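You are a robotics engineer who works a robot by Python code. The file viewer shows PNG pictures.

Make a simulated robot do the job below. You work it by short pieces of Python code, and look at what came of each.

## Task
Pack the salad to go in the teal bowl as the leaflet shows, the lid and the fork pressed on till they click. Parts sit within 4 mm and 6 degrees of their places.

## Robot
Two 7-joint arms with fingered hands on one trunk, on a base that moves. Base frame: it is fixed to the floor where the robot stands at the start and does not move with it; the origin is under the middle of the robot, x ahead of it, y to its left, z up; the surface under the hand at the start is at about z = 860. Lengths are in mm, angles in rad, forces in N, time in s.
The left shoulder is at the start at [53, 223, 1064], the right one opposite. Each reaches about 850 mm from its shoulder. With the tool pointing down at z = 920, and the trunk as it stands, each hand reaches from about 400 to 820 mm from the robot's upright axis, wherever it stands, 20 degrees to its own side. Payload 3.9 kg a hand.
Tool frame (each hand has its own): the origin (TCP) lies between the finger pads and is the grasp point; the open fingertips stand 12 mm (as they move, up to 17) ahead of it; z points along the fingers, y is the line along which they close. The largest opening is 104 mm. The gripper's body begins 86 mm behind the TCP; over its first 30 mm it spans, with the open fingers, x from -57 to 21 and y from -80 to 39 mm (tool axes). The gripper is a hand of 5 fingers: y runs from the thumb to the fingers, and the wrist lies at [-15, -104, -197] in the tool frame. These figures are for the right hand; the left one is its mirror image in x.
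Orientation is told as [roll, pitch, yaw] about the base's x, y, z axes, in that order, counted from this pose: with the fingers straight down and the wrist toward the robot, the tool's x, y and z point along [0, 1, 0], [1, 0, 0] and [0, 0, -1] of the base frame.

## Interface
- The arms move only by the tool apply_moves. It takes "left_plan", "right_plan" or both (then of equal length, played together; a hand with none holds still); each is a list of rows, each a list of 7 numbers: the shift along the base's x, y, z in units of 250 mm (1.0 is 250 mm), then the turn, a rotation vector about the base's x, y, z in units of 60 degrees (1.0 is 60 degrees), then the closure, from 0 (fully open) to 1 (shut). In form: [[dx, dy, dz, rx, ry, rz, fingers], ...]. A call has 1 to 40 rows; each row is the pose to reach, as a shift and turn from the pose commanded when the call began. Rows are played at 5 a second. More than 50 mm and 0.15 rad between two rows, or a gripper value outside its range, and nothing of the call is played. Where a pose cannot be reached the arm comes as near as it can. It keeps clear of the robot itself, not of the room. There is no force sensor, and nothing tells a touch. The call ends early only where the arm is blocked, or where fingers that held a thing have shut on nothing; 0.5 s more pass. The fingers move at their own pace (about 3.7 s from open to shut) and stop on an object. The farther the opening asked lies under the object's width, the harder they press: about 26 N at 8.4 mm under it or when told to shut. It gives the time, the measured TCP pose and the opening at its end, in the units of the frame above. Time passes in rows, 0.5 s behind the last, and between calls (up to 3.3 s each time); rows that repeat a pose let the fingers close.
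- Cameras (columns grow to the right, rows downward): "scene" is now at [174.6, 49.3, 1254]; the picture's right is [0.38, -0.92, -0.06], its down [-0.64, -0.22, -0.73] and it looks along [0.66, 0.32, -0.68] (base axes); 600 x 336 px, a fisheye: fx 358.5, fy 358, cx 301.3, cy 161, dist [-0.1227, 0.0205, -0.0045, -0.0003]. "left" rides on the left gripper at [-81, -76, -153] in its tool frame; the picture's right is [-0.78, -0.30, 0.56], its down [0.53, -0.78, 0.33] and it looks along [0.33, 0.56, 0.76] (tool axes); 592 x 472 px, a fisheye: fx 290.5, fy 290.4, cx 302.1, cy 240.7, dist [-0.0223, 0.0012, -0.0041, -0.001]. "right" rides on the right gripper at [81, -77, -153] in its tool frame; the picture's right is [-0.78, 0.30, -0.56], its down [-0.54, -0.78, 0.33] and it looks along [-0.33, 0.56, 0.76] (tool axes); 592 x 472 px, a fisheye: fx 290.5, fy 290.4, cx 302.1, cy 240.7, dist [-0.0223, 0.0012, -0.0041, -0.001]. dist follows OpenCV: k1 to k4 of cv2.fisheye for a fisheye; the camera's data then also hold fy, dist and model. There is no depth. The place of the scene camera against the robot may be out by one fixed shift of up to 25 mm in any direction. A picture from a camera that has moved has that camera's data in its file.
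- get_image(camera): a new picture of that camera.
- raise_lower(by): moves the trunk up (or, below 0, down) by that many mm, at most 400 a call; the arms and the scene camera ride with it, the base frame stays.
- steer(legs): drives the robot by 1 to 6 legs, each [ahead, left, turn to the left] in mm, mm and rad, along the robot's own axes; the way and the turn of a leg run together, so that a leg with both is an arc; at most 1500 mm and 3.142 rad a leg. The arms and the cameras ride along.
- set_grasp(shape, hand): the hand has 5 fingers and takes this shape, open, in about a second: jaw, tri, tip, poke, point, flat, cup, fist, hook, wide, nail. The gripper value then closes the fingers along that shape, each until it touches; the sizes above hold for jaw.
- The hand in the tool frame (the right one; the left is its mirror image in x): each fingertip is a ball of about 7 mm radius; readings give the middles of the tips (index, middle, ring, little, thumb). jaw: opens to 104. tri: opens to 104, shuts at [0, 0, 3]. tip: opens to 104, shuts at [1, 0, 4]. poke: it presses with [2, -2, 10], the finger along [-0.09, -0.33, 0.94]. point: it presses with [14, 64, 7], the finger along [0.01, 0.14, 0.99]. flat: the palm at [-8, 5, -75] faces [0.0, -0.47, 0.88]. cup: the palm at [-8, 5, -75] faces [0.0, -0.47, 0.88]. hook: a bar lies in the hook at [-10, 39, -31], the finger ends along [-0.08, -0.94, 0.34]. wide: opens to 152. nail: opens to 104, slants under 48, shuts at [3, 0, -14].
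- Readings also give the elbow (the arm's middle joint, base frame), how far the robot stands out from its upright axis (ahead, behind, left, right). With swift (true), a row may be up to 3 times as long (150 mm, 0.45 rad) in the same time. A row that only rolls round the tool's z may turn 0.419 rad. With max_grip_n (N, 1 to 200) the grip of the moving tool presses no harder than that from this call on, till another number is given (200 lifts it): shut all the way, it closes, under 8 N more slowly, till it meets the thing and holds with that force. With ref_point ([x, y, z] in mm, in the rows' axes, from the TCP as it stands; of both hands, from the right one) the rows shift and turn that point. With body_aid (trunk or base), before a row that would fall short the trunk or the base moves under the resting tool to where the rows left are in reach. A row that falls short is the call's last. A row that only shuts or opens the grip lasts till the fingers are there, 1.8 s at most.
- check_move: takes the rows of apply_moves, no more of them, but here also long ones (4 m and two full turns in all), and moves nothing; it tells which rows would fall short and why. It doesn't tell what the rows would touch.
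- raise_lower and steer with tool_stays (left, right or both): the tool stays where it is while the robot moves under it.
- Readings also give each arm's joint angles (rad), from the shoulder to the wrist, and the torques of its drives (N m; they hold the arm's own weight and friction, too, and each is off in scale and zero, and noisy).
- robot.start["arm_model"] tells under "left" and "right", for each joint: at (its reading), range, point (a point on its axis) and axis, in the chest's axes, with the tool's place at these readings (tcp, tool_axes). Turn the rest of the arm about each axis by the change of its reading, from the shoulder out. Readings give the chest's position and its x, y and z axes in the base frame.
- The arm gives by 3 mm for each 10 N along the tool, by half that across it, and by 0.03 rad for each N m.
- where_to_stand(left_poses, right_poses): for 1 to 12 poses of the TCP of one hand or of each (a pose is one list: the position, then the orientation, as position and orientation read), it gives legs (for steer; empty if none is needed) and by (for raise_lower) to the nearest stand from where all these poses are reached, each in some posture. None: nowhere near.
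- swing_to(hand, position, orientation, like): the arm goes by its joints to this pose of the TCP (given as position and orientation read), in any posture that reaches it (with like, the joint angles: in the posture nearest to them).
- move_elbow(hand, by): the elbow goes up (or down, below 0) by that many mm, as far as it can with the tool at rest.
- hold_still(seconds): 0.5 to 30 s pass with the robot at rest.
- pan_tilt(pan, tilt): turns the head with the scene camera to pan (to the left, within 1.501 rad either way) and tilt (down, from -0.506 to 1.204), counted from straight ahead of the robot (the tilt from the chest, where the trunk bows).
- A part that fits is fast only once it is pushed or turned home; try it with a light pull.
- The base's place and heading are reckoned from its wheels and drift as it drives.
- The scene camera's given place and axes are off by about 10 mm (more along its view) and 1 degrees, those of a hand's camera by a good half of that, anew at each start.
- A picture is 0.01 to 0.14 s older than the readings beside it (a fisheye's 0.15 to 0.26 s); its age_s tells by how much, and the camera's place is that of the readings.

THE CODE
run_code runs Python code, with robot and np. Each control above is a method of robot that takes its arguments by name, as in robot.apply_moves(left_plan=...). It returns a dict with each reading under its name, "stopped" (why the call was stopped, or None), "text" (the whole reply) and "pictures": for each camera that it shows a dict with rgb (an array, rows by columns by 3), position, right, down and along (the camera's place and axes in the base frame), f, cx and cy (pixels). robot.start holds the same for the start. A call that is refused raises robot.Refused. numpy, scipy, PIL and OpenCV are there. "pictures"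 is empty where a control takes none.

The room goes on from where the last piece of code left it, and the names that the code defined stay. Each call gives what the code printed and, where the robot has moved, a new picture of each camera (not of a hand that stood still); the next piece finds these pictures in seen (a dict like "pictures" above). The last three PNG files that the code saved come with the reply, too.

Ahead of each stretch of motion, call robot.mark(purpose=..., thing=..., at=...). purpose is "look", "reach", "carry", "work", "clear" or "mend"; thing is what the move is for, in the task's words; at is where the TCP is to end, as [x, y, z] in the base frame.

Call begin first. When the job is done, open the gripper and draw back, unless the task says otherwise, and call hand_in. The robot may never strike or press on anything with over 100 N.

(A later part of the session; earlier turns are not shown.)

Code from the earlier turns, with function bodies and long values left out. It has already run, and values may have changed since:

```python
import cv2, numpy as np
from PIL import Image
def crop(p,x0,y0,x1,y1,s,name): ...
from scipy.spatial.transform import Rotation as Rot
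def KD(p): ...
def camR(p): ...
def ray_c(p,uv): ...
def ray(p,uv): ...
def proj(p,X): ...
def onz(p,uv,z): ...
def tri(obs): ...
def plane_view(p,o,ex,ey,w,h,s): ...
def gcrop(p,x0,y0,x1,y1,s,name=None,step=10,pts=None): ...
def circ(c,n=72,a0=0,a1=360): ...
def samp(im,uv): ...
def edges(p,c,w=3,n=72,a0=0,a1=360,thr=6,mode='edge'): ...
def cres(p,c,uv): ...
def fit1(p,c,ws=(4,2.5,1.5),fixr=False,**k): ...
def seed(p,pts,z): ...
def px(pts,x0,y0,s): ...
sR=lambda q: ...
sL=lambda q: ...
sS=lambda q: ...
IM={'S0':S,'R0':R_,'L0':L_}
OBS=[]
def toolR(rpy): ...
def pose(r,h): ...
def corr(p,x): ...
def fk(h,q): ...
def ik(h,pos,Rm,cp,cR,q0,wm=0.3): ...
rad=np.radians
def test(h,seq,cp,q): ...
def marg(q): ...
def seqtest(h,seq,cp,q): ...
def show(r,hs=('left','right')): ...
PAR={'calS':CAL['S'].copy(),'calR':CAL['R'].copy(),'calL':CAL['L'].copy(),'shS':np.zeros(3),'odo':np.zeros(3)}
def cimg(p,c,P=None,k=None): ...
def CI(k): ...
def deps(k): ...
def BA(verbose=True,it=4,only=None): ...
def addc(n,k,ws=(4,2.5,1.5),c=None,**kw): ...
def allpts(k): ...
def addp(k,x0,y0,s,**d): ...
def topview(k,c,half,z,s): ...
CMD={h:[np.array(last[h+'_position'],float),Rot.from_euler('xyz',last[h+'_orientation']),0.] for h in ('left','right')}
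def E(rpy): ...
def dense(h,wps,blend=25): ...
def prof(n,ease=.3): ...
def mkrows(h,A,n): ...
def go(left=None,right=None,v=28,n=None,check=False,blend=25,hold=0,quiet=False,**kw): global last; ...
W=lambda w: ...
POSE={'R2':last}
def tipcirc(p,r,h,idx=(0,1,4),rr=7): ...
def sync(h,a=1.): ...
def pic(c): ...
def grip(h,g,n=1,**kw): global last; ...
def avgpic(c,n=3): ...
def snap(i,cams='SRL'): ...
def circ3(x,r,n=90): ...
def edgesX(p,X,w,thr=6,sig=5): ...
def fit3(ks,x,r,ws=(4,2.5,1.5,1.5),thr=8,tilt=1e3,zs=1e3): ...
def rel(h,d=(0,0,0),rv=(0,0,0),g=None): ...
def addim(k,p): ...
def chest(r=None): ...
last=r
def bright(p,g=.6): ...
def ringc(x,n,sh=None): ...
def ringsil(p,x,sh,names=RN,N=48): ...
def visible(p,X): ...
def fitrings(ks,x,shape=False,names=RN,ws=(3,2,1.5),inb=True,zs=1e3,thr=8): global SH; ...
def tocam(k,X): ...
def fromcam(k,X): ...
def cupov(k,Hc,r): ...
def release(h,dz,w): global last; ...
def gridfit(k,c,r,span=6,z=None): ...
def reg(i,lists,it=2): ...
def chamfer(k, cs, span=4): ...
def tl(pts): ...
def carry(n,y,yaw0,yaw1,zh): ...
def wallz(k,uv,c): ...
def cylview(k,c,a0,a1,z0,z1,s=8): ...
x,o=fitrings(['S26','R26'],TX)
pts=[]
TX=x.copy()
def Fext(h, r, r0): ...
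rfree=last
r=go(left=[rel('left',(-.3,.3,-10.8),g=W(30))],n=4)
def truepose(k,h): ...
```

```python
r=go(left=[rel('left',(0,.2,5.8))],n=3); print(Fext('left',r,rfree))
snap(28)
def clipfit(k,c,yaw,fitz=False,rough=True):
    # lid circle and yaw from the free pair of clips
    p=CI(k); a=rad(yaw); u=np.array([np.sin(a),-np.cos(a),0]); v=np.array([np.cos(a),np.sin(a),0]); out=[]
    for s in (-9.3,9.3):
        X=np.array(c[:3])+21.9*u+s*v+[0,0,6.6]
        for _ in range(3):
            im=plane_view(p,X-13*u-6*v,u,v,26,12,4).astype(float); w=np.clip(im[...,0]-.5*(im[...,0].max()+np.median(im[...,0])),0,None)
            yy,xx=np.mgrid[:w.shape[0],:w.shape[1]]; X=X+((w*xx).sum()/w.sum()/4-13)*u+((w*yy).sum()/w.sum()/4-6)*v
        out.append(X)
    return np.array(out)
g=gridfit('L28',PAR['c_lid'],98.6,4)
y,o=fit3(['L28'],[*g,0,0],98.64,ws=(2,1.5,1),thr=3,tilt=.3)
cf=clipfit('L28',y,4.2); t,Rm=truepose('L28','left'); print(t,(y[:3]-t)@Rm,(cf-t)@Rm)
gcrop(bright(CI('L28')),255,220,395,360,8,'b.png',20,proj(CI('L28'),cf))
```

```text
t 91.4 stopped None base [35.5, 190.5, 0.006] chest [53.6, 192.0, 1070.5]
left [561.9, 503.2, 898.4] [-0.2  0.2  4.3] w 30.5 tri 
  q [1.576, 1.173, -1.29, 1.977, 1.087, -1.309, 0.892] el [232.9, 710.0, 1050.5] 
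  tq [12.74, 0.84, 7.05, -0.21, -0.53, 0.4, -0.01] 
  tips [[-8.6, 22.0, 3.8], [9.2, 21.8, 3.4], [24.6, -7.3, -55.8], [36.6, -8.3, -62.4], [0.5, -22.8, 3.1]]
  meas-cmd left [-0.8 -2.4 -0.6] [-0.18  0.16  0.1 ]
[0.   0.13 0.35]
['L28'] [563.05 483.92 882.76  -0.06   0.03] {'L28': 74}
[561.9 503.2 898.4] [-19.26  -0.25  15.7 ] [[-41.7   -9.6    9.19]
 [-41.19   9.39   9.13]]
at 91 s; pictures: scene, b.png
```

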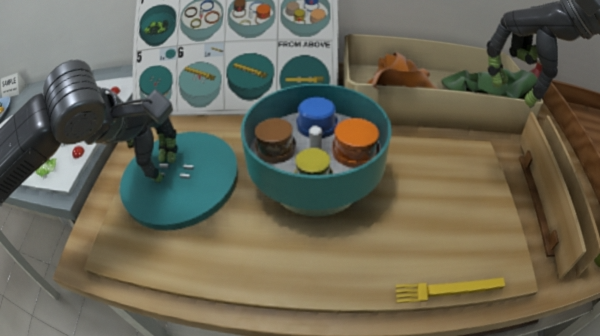

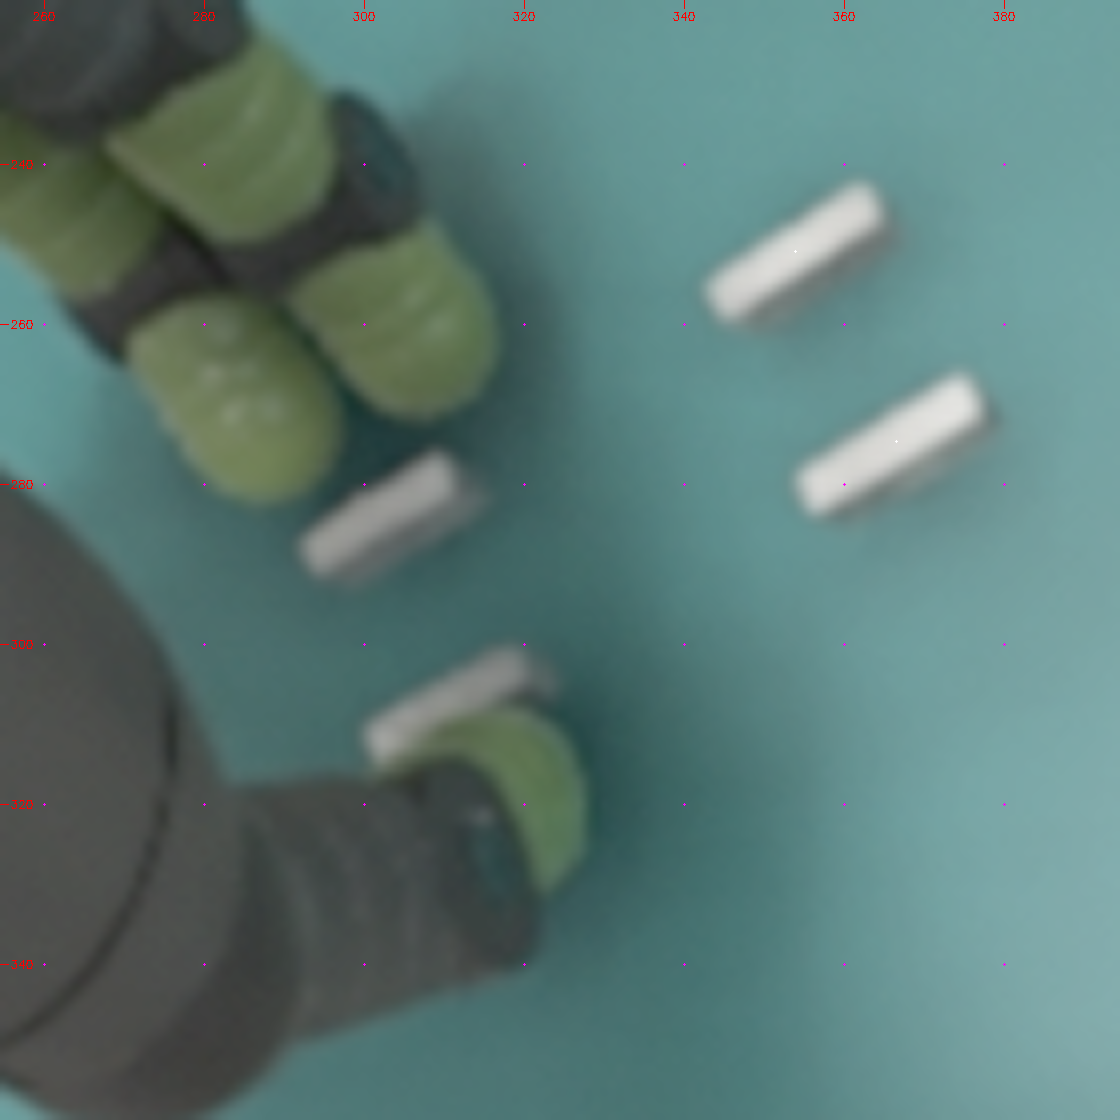

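```python
def rows(h,seq,**kw):
    # seq: list of (shift mm, rotvec deg, grip) from the present command
    global last
    r=robot.apply_moves(**{h+'_plan':[[*[float(a)/250 for a in d],*[float(a)/60 for a in rv],float(g)] for d,rv,g in seq]},**kw)
    d,rv,g=seq[-1]; CMD[h]=[CMD[h][0]+np.array(d,float),Rot.from_rotvec(rad(rv))*CMD[h][1],float(g)]; last=r; show(r,[h]); print('  meas-cmd',(np.array(r[h+'_position'])-CMD[h][0]).round(1))
    if r['stopped']: print(r['text'])
    return r
Z=(0,0,0); g0=CMD['left'][2]
r=rows('left',[((-.2,2.4,.3),Z,g0),((-.2,2.4,-1.8),Z,g0),((-.2,2.4,-1.8),Z,1),((-.2,2.4,-1.8),Z,1)],max_grip_n=15); print(Fext('left',r,rfree))
snap(29)
y,o=fit3(['L29'],[*gridfit('L29',PAR['c_lid'],98.6,4),0,0],98.64,ws=(2,1.5,1),thr=3,tilt=.3)
cf=clipfit('L29',y,4.2); t,Rm=truepose('L29','left'); print(t,(y[:3]-t)@Rm,(cf-t)@Rm)
gcrop(bright(CI('L29')),255,220,395,360,8,'b.png',20,proj(CI('L29'),cf))
Image.fromarray(np.hstack([gcrop(bright(CI('R29')),95,20,155,75,13,None,20),gcrop(bright(CI('S29')),135,140,195,195,13,None,20)])).save('a.png')
```

```text
t 93.8 stopped None base [35.5, 190.5, 0.006] chest [52.0, 192.2, 1070.4]
left [562.8, 508.6, 902.1] [-0.2 -0.1  4.3] w 15.5 tri 
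  q [1.578, 1.18, -1.285, 1.974, 1.091, -1.306, 0.883] el [229.9, 709.9, 1049.7] 
  tq [8.66, 0.76, 4.07, 0.18, -0.04, 0.03, -0.08] 
  tips [[-7.5, 12.9, 3.3], [9.8, 12.9, 2.7], [24.6, -5.4, -62.3], [35.9, -7.2, -67.4], [0.1, -12.4, 2.0]]
  meas-cmd [0.3 0.6 4.9]
[-0.71  0.76  8.11]
['L29'] [564.34 483.32 883.1   -0.02  -0.06] {'L29': 75}
[562.8 508.6 902.1] [-25.25  -0.37  19.1 ] [[-47.29  -9.75  12.58]
 [-47.68   9.2   12.6 ]]
at 94 s; pictures: scene, left, b.png, a.png
```

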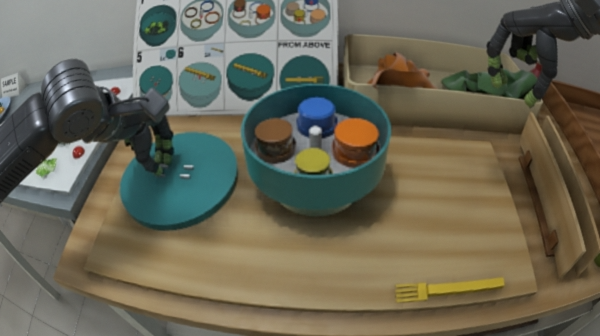

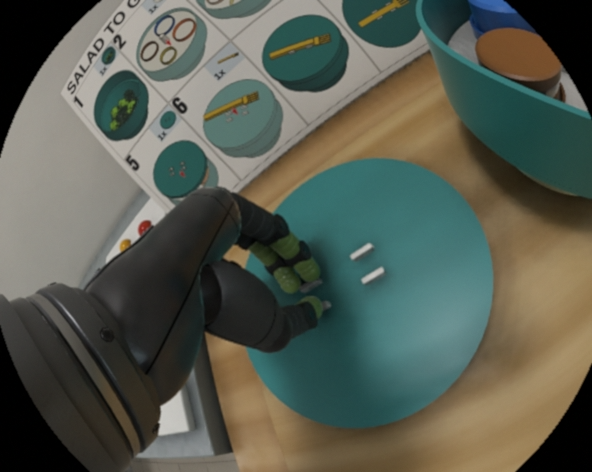

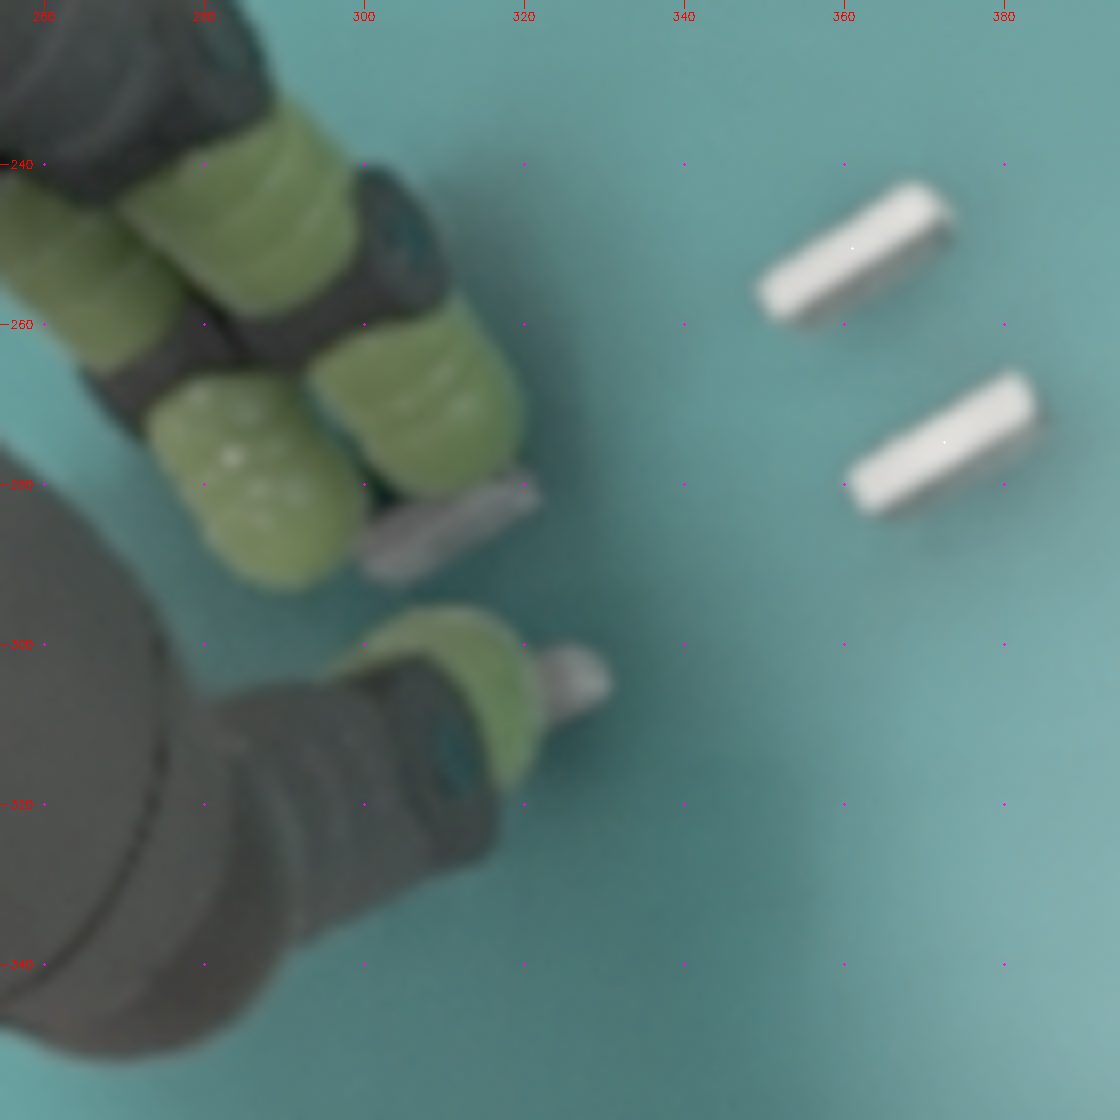

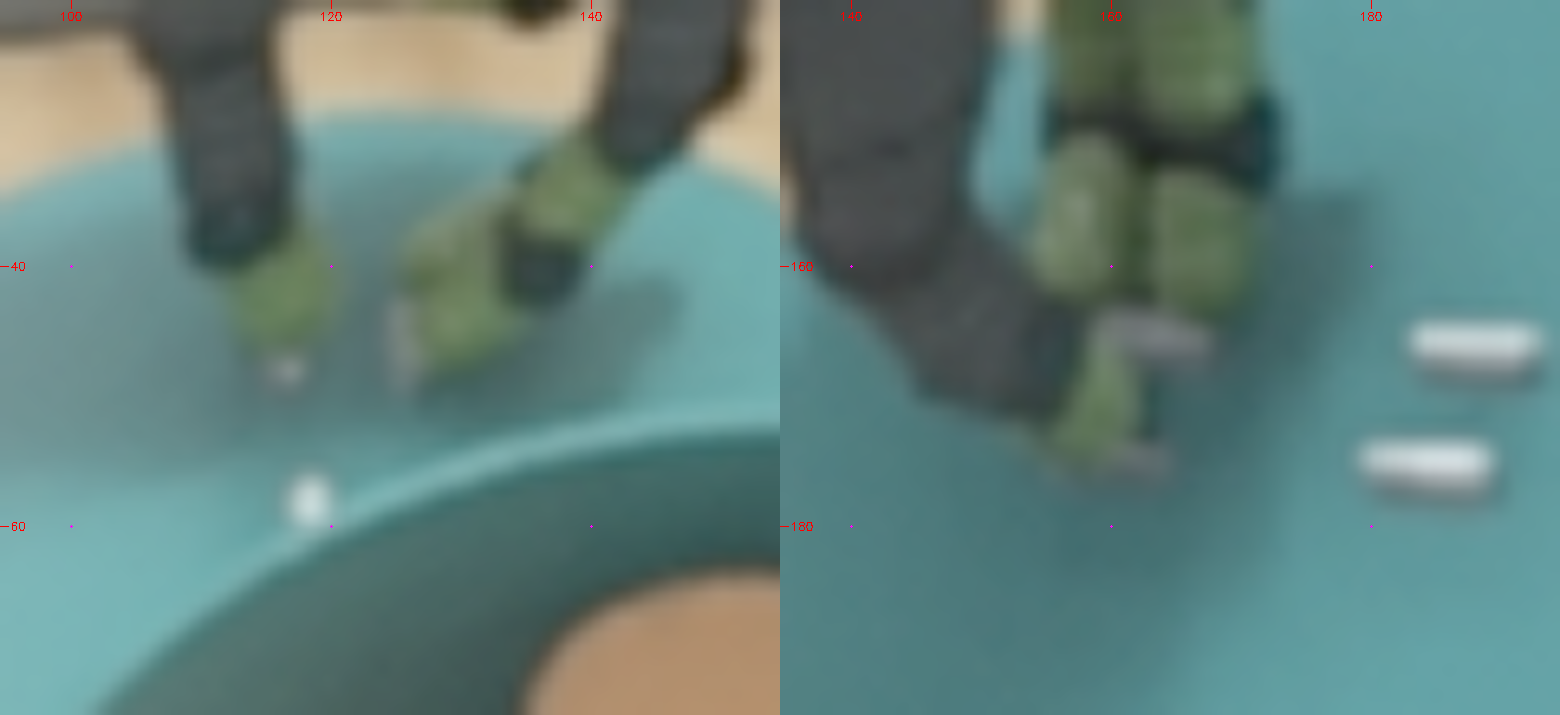

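```python
robot.mark(purpose='mend',thing='the lid',at=[562,505,890])
r=rows('left',[((0,0,6),Z,W(40)),((0,-1,13),Z,W(40)),((0,-2.5,17),Z,W(40))])
r=robot.set_grasp(shape='nail',hand='left'); CMD['left'][2]=0.; show(r,['left'])
r=grip('left',W(33))
snap(30)
gcrop(bright(CI('L30')),215,190,395,370,6,'b.png',20,tipcirc(CI('L30'),last,'left',(0,4)))
Image.fromarray(np.hstack([gcrop(bright(CI('R30')),90,0,160,65,11,None,20,tipcirc(CI('R30'),last,'left',(0,4))),gcrop(bright(CI('S30')),125,115,195,180,11,None,20,tipcirc(CI('S30'),last,'left',(0,4)))])).save('a.png')
```

```text
t 95.0 stopped None base [35.5, 190.5, 0.006] chest [54.0, 192.6, 1069.2]
left [561.0, 504.1, 912.9] [-0.1  0.2  4.1] w 40.8 tri 
  q [1.6, 1.169, -1.267, 1.976, 1.115, -1.346, 0.878] el [234.7, 707.1, 1052.6] 
  tq [12.84, 1.05, 7.25, -0.09, -0.44, 0.38, -0.06] 
  tips [[-9.0, 27.4, 3.7], [9.4, 26.6, 3.9], [25.8, -6.1, -55.2], [37.7, -7.8, -61.8], [0.3, -28.2, 3.4]]
  meas-cmd [-1.5 -1.4 -1.3]
t 95.9 stopped None base [35.5, 190.5, 0.006] chest [53.9, 192.6, 1069.2]
left [561.9, 504.1, 915.4] [-0.1  0.2  4.1] w 101.5 nail 
  q [1.602, 1.169, -1.265, 1.974, 1.115, -1.346, 0.876] el [234.7, 707.1, 1052.6] 
  tq [12.02, 1.25, 6.97, -0.18, -0.55, 0.47, 0.0] 
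  tips [[-0.5, 57.3, 2.6], [8.2, -3.7, -43.6], [25.8, -6.1, -55.2], [37.7, -7.8, -61.8], [0.1, -58.8, 1.9]]
t 97.9 stopped None base [35.5, 190.5, 0.006] chest [53.9, 192.6, 1069.2]
left [561.9, 504.1, 915.3] [-0.1  0.2  4.1] w 32.5 nail 
  q [1.602, 1.169, -1.265, 1.974, 1.115, -1.346, 0.876] el [234.7, 707.1, 1052.6] 
  tq [12.26, 1.06, 6.99, -0.23, -0.54, 0.46, 0.0] 
  tips [[-1.9, 23.2, -13.6], [8.7, -4.5, -47.5], [25.8, -6.1, -55.2], [36.6, -8.1, -62.4], [-1.9, -24.1, -15.5]]
at 98 s; pictures: scene, left, b.png, a.png
```

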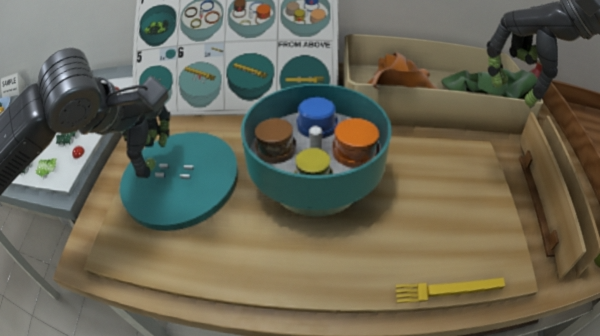

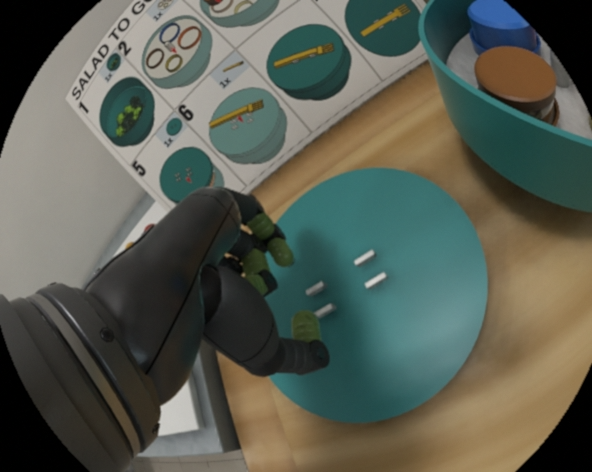

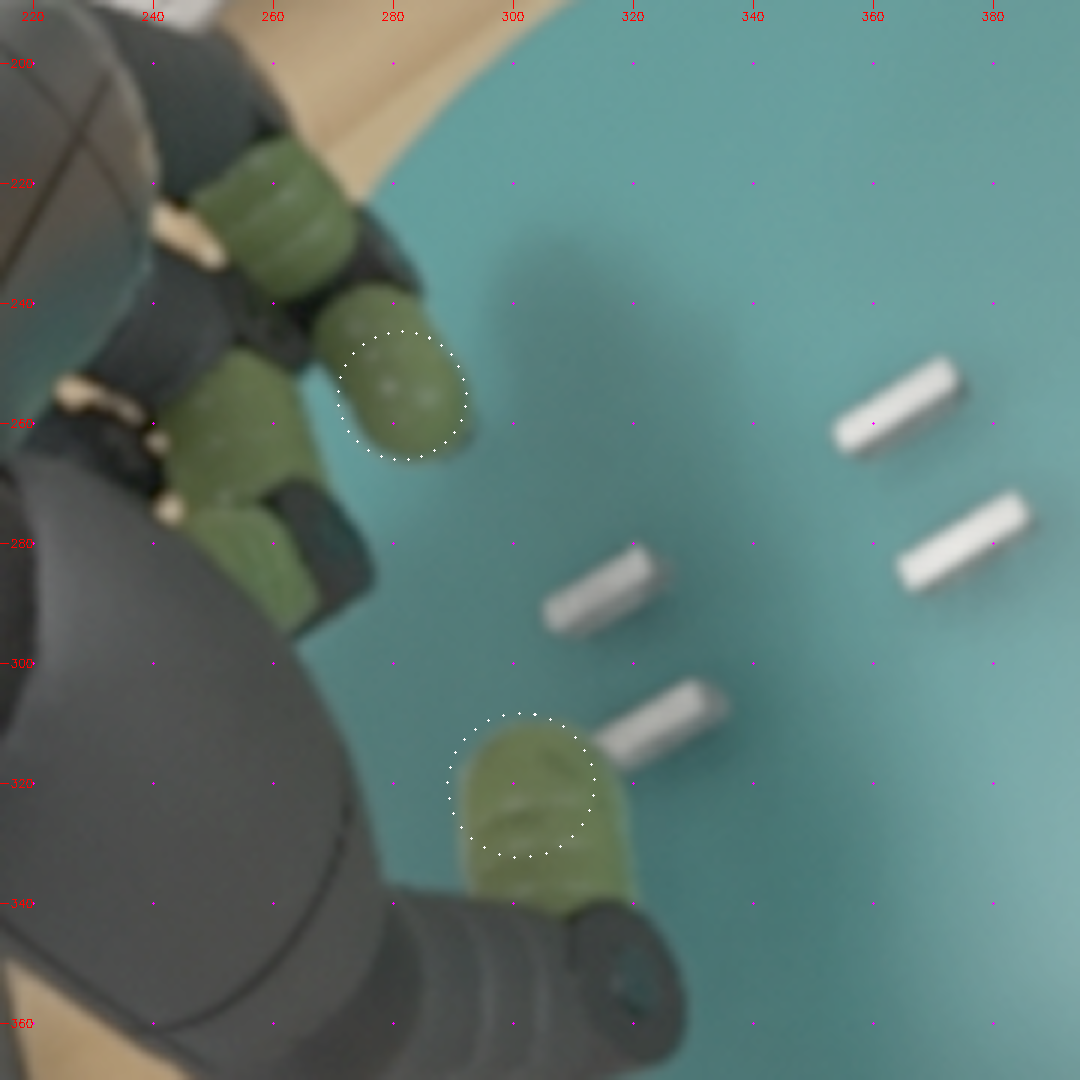

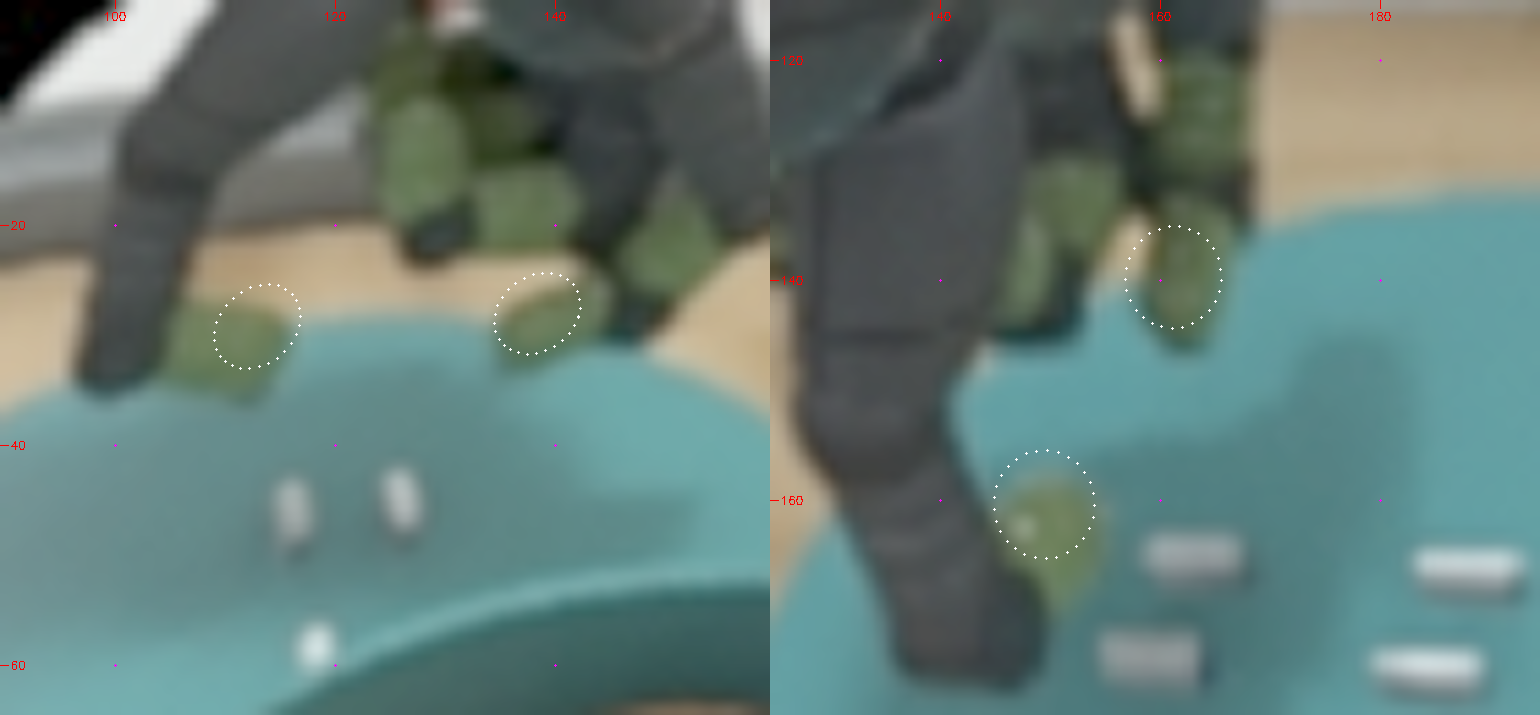

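```python
rfree=last
def lidrel(k,c0=None,yaw=4.2,tilt=.3):
    c0=PAR['c_lid'] if c0 is None else c0
    y,o=fit3([k],[*gridfit(k,c0,98.6,4),0,0],98.64,ws=(2,1.5,1),thr=3,tilt=tilt)
    cf=clipfit(k,y,yaw); t,Rm=truepose(k,'left'); print('tcp',t,'lid in tool',(y[:3]-t)@Rm,'free pair',((cf-t)@Rm).mean(0)); return y
def views(i,rb=(90,10,160,75),sb=(125,125,195,190)):
    Image.fromarray(np.hstack([gcrop(bright(CI('R%d'%i)),*rb,11,None,20),gcrop(bright(CI('S%d'%i)),*sb,11,None,20)])).save('a.png')
    gcrop(bright(CI('L%d'%i)),235,210,385,370,6,'b.png',20)
r=go(left=[([562.5,505.8,886],None),([562.5,505.8,879],None)],n=7,blend=2); print(Fext('left',r,rfree))
snap(31); y=lidrel('L31'); views(31)
```

```text
t 99.6 stopped None base [35.5, 190.5, 0.006] chest [53.6, 192.6, 1069.3]
left [562.4, 503.7, 879.4] [-0.1 -0.1  4.2] w 32.7 nail 
  q [1.525, 1.178, -1.292, 1.984, 1.044, -1.272, 0.908] el [231.8, 710.5, 1042.4] 
  tq [10.54, 1.13, 5.79, 0.05, -0.34, 0.36, 0.01] 
  tips [[-2.5, 22.6, -14.3], [8.7, -4.5, -47.5], [25.8, -6.1, -55.2], [36.6, -8.2, -60.9], [-1.9, -24.1, -15.5]]
  meas-cmd left [-0.1 -2.1  0.4] [-0.11 -0.12  0.04]
[-0.37  0.46  3.1 ]
['L31'] [564.31 483.51 880.56  -0.12  -0.15] {'L31': 74}
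tcp [562.4 503.7 879.4] lid in tool [-20.28   0.42  -1.12] free pair [-42.32   0.56  -7.67]
at 100 s; pictures: scene, left, a.png, b.png
```

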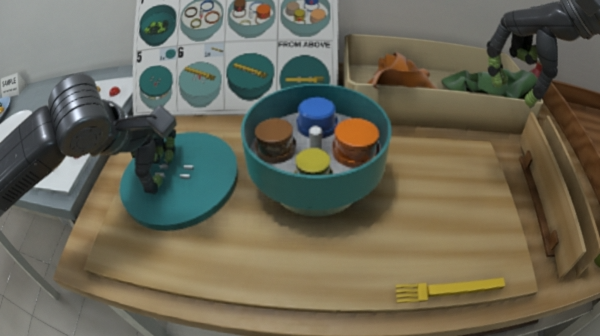

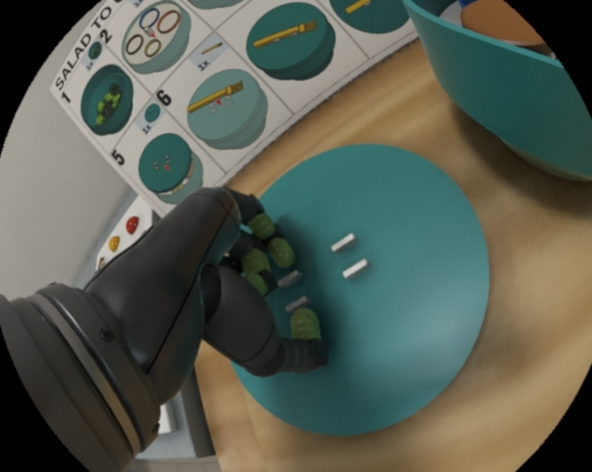

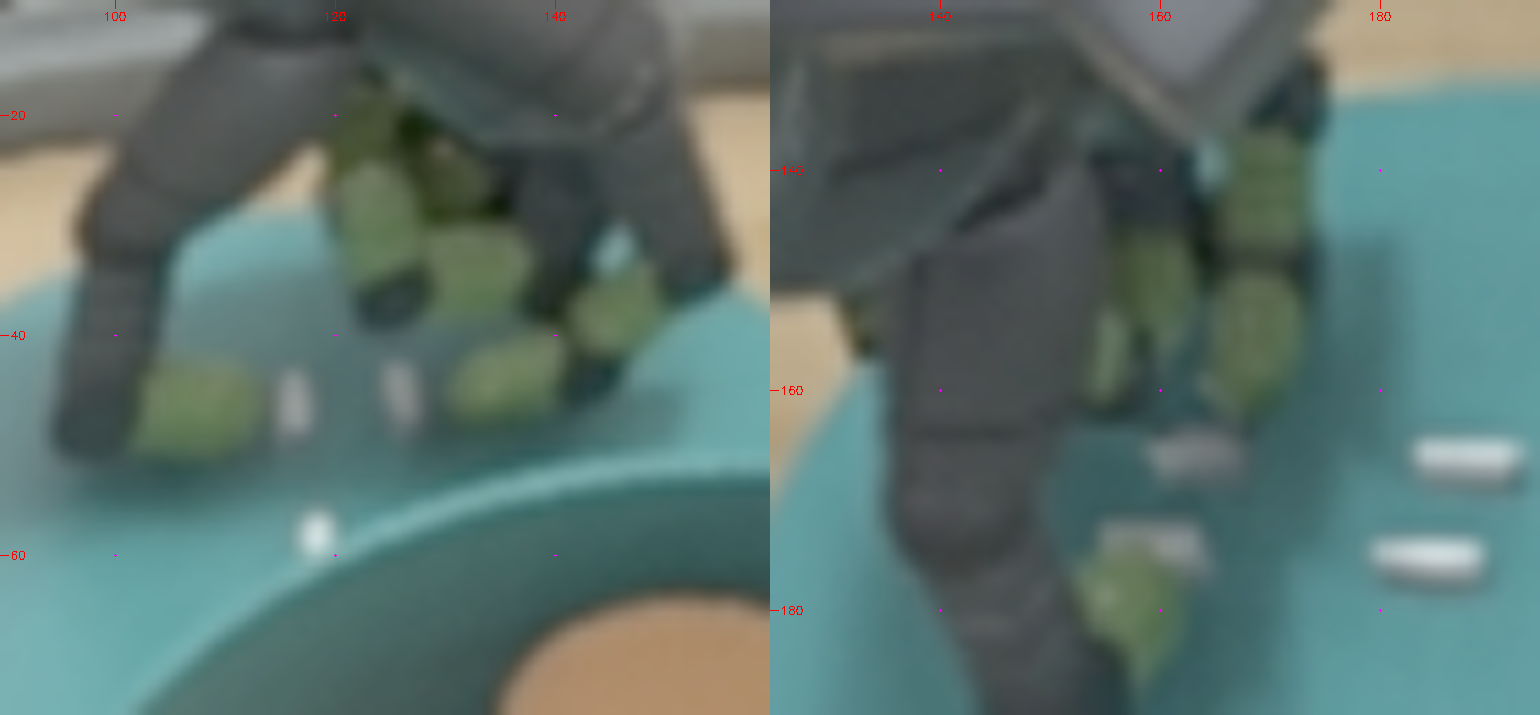

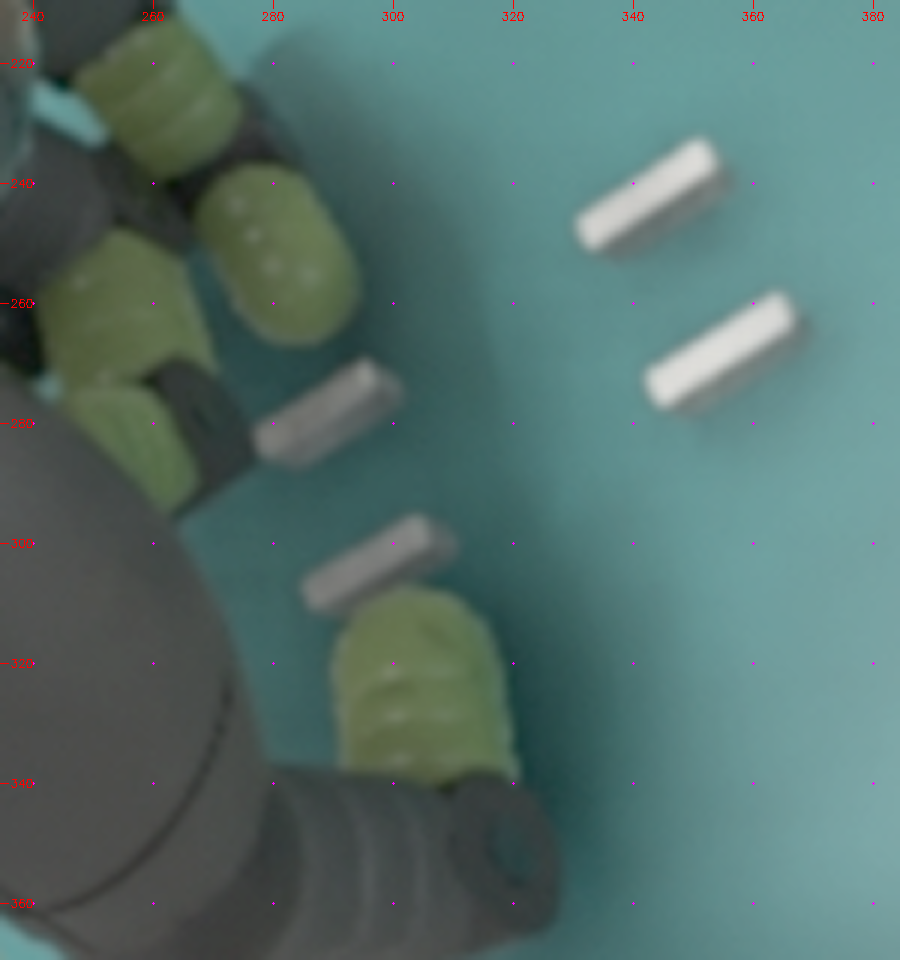

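```python
r=grip('left',1,n=2,max_grip_n=9); print(Fext('left',r,rfree))
snap(32); y=lidrel('L32'); views(32)
```

```text
t 101.3 stopped None base [35.5, 190.5, 0.006] chest [53.6, 192.4, 1069.2]
left [562.1, 503.3, 879.2] [-0.1  0.2  4.1] w 18.5 nail 
  q [1.525, 1.176, -1.292, 1.983, 1.047, -1.274, 0.908] el [231.8, 710.5, 1042.4] 
  tq [10.77, 1.24, 5.77, 0.04, -0.25, 0.16, -0.04] 
  tips [[-3.4, 16.0, -14.5], [9.5, -3.0, -54.6], [24.6, -7.7, -61.6], [35.6, -7.2, -67.5], [-1.6, -16.8, -15.6]]
[0.94 0.   2.56]
['L32'] [563.96 483.38 881.54  -0.02  -0.  ] {'L32': 73}
tcp [562.1 503.3 879.2] lid in tool [-20.01   0.43  -2.33] free pair [-41.83   0.61  -8.9 ]
at 101 s; pictures: scene, left, a.png, b.png
```

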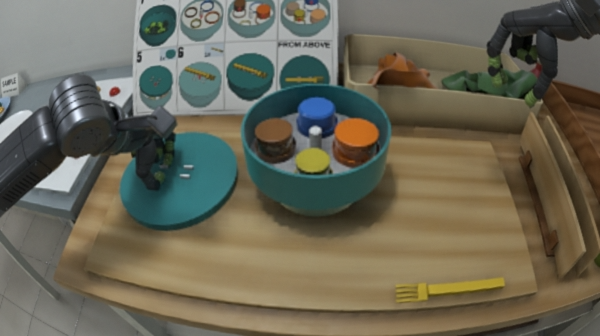

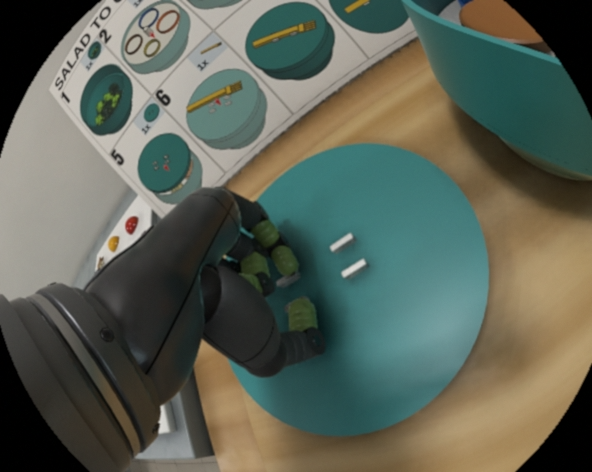

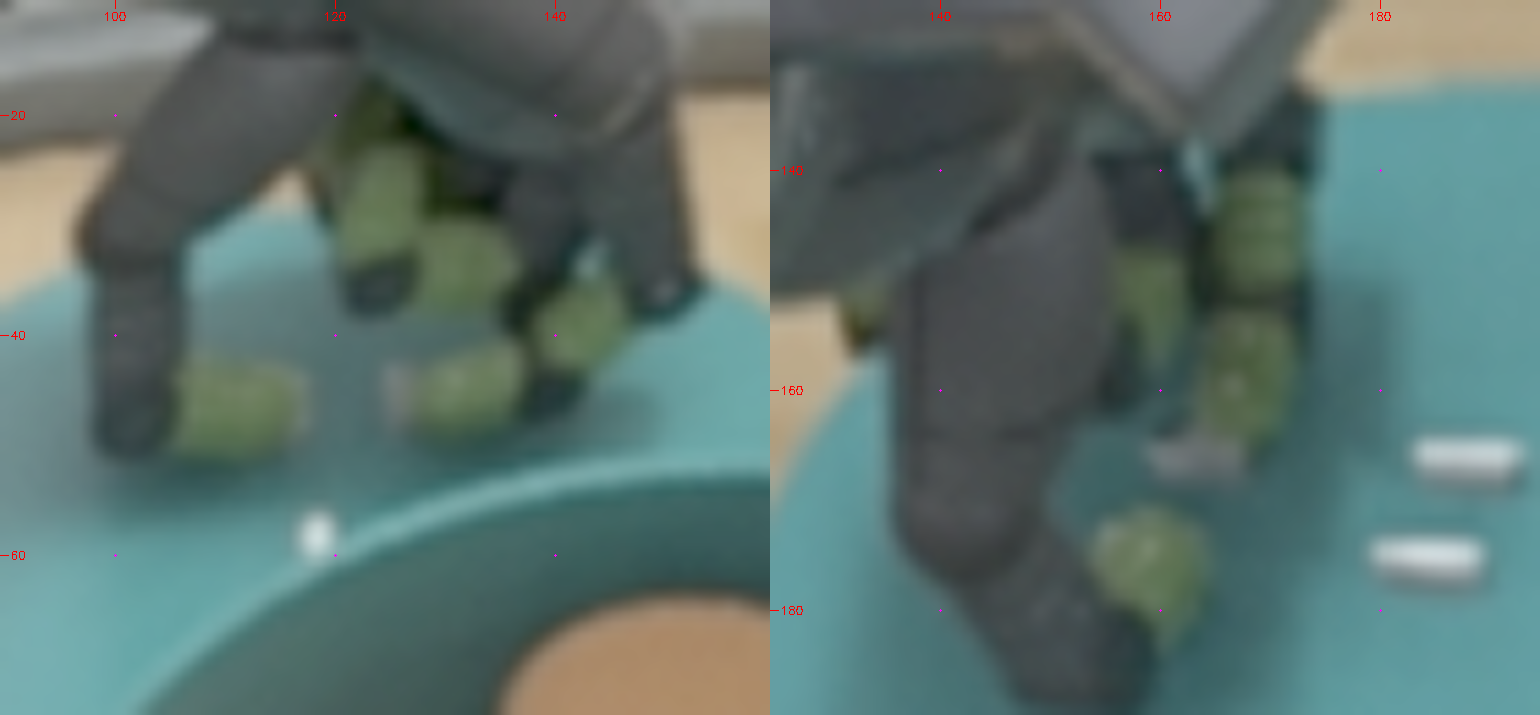

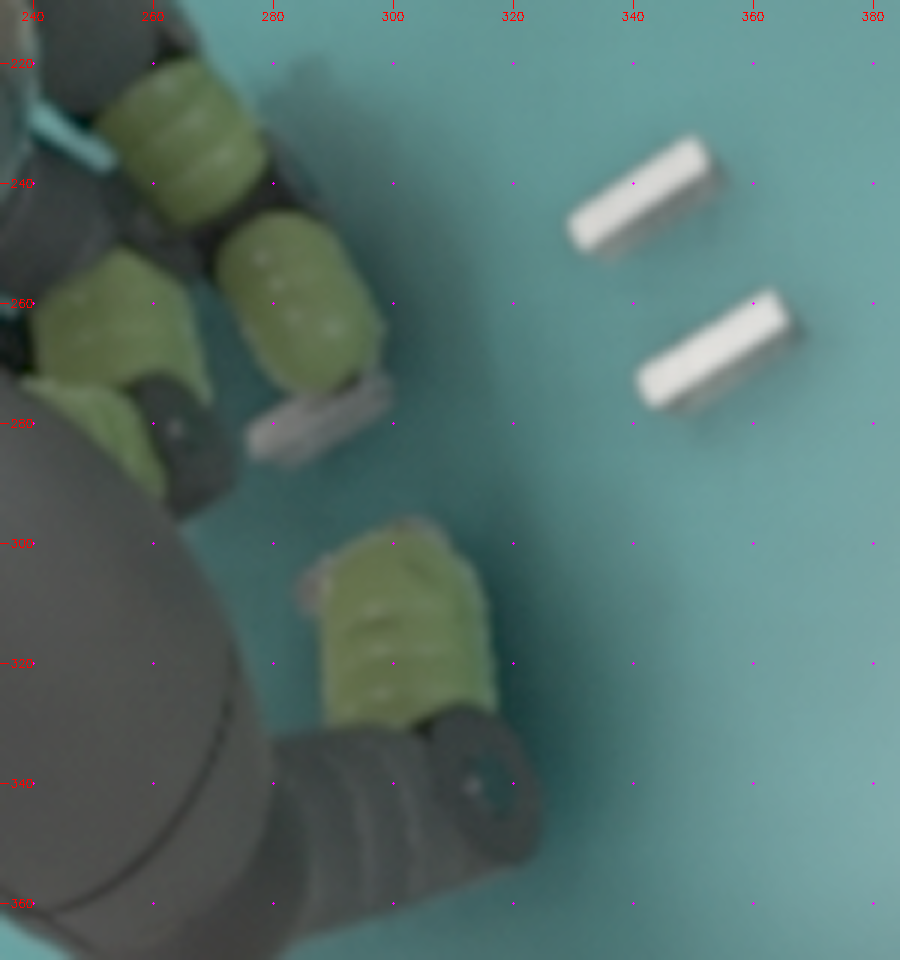

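```python
robot.mark(purpose='carry',thing='the lid',at=[588,291,975])
r=rows('left',[((0,0,3),Z,1),((0,0,8),Z,1),((0,0,14),Z,1),((0,0,17),Z,1)]); print(Fext('left',r,rfree))
snap(33); views(33)
gcrop(bright(CI('S33')),105,105,255,245,7,'c.png',20)
```

```text
t 102.5 stopped None base [35.5, 190.5, 0.006] chest [54.0, 192.6, 1069.2]
left [562.5, 504.0, 895.1] [0.  0.2 4.2] w 17.4 nail 
  q [1.552, 1.173, -1.271, 1.977, 1.077, -1.309, 0.888] el [230.5, 711.0, 1045.7] 
  tq [13.15, 1.85, 7.64, -0.23, -0.51, 0.51, -0.02] 
  tips [[-3.5, 15.7, -12.9], [8.8, -1.8, -59.4], [24.5, -4.4, -65.7], [37.1, -5.7, -69.3], [-1.6, -16.8, -15.6]]
  meas-cmd [-0.  -1.8 -0.9]
[ 0.98 -0.05 -2.02]
at 103 s; pictures: scene, left, a.png, b.png, c.png
```

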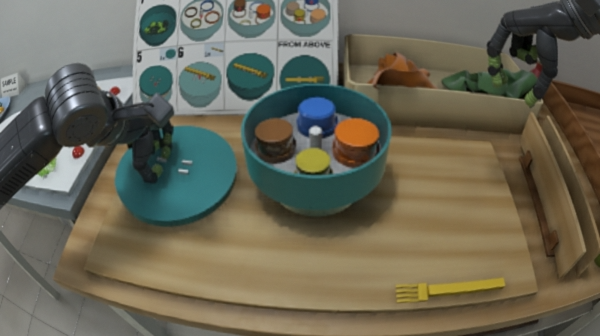

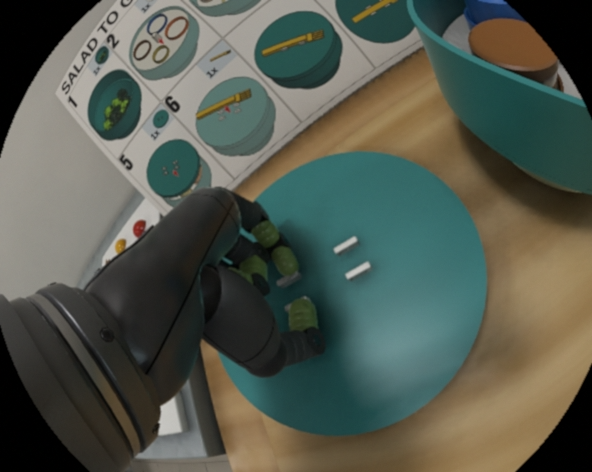

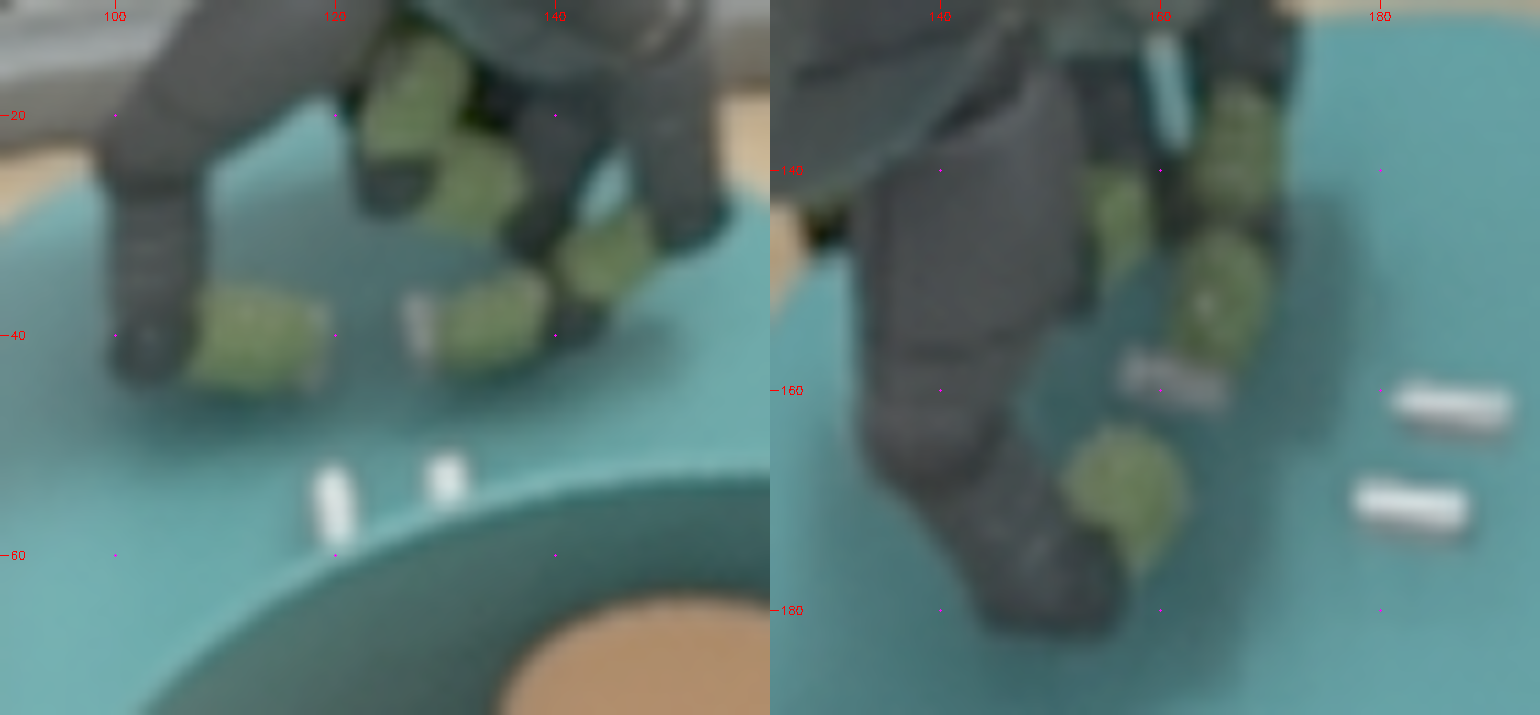

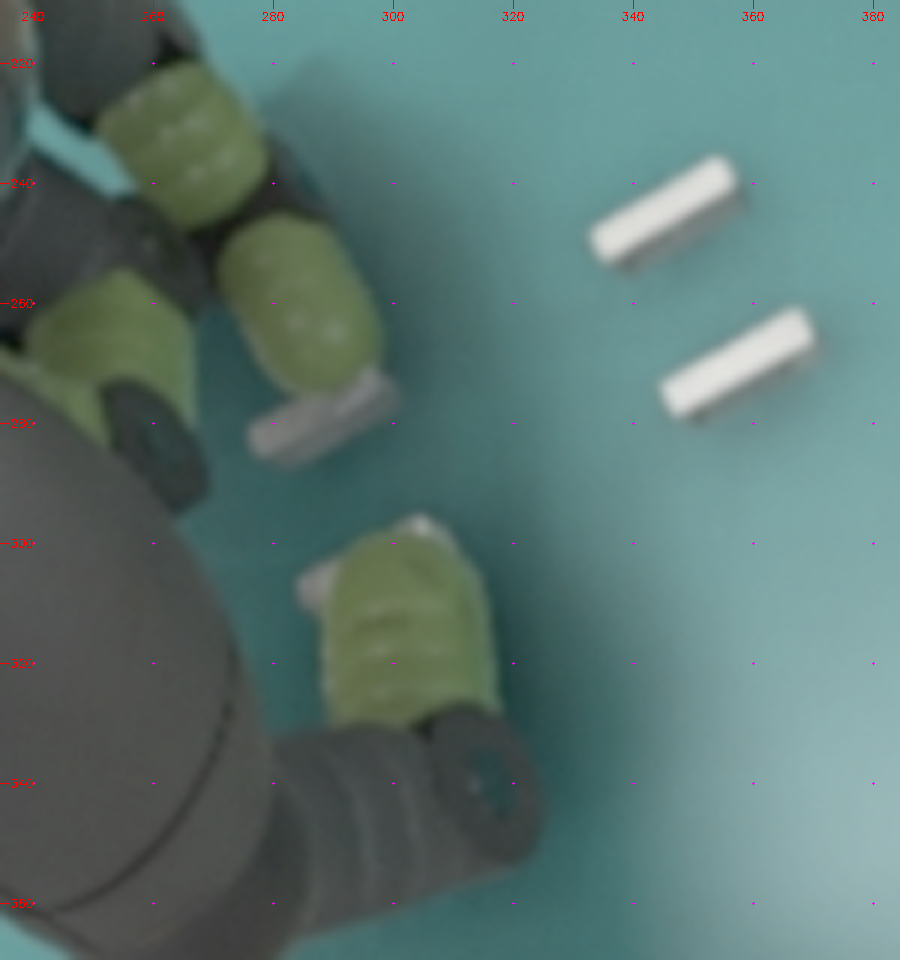

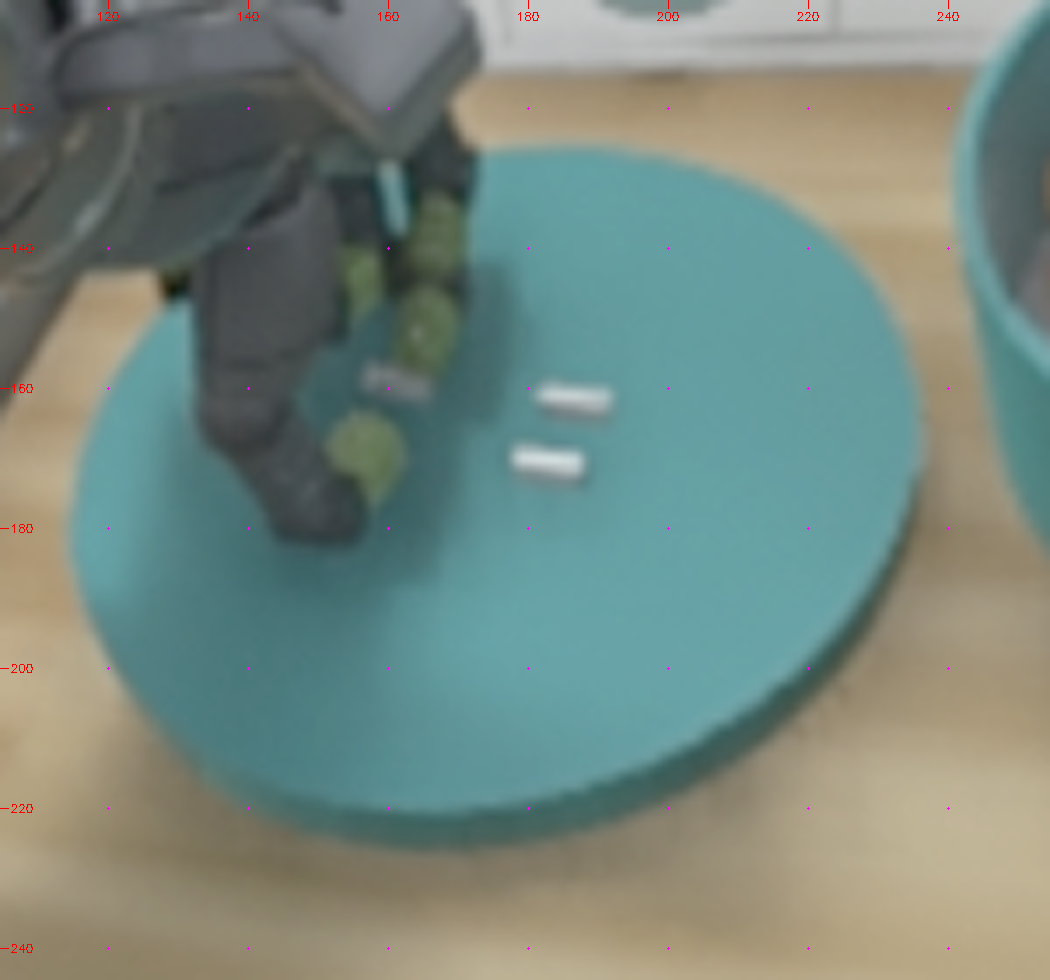

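```python
def score3(ps,x,r):
    s=0
    for p in ps:
        f=lambda u:cv2.remap(p['rgb'],u[None,:,0].astype(np.float32),u[None,:,1].astype(np.float32),cv2.INTER_LINEAR)[0].astype(float)
        s+=np.minimum(np.linalg.norm(f(proj(p,circ3(x,r-1.2)))-f(proj(p,circ3(x,r+1.2))),axis=1),30).sum()
    return s
def heldlid(i,cams='LS'):
    t,Rm=pose(POSE['L%d'%i],'left'); ks=[c+str(i) for c in cams]; ps=[CI(k) for k in ks]; best=None
    for a in np.arange(-10,40,1.):
        for b in np.arange(-6,6.1,1.):
            Rl=Rm@Rot.from_rotvec(rad([b,a,0])).as_matrix(); c=t+Rm@[-2.5,0,-6.5]+Rl@[-17.6,.4,4.5]; nrm=-Rl[:,2]; rv=np.cross([0,0,1],nrm); rv=rv/max(1e-9,np.linalg.norm(rv))*np.degrees(np.arccos(nrm[2]))
            x=np.r_[c,rv[:2]]; s=score3(ps,x,98.64)
            if best is None or s>best[0]: best=(s,x)
    y,o=fit3(ks,best[1],98.64,ws=(3,2,1.5,1),thr=3); fit3(ks[:1],y,98.64,ws=(1.5,1),thr=3)
    Xc=circ3(y,98.64); print('edge z',Xc[:,2].min().round(1),Xc[:,2].max().round(1)); return y,o
y,o=heldlid(33)
```

```text
['L33', 'S33'] [564.18 483.62 894.78   6.72  -0.58] {'L33': 72, 'S33': 70}
['L33'] [564.35 483.6  895.04   6.65  -0.32] {'L33': 72}
edge z 883.2 906.4
at 103 s; pictures: none, as the robot has not moved
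```

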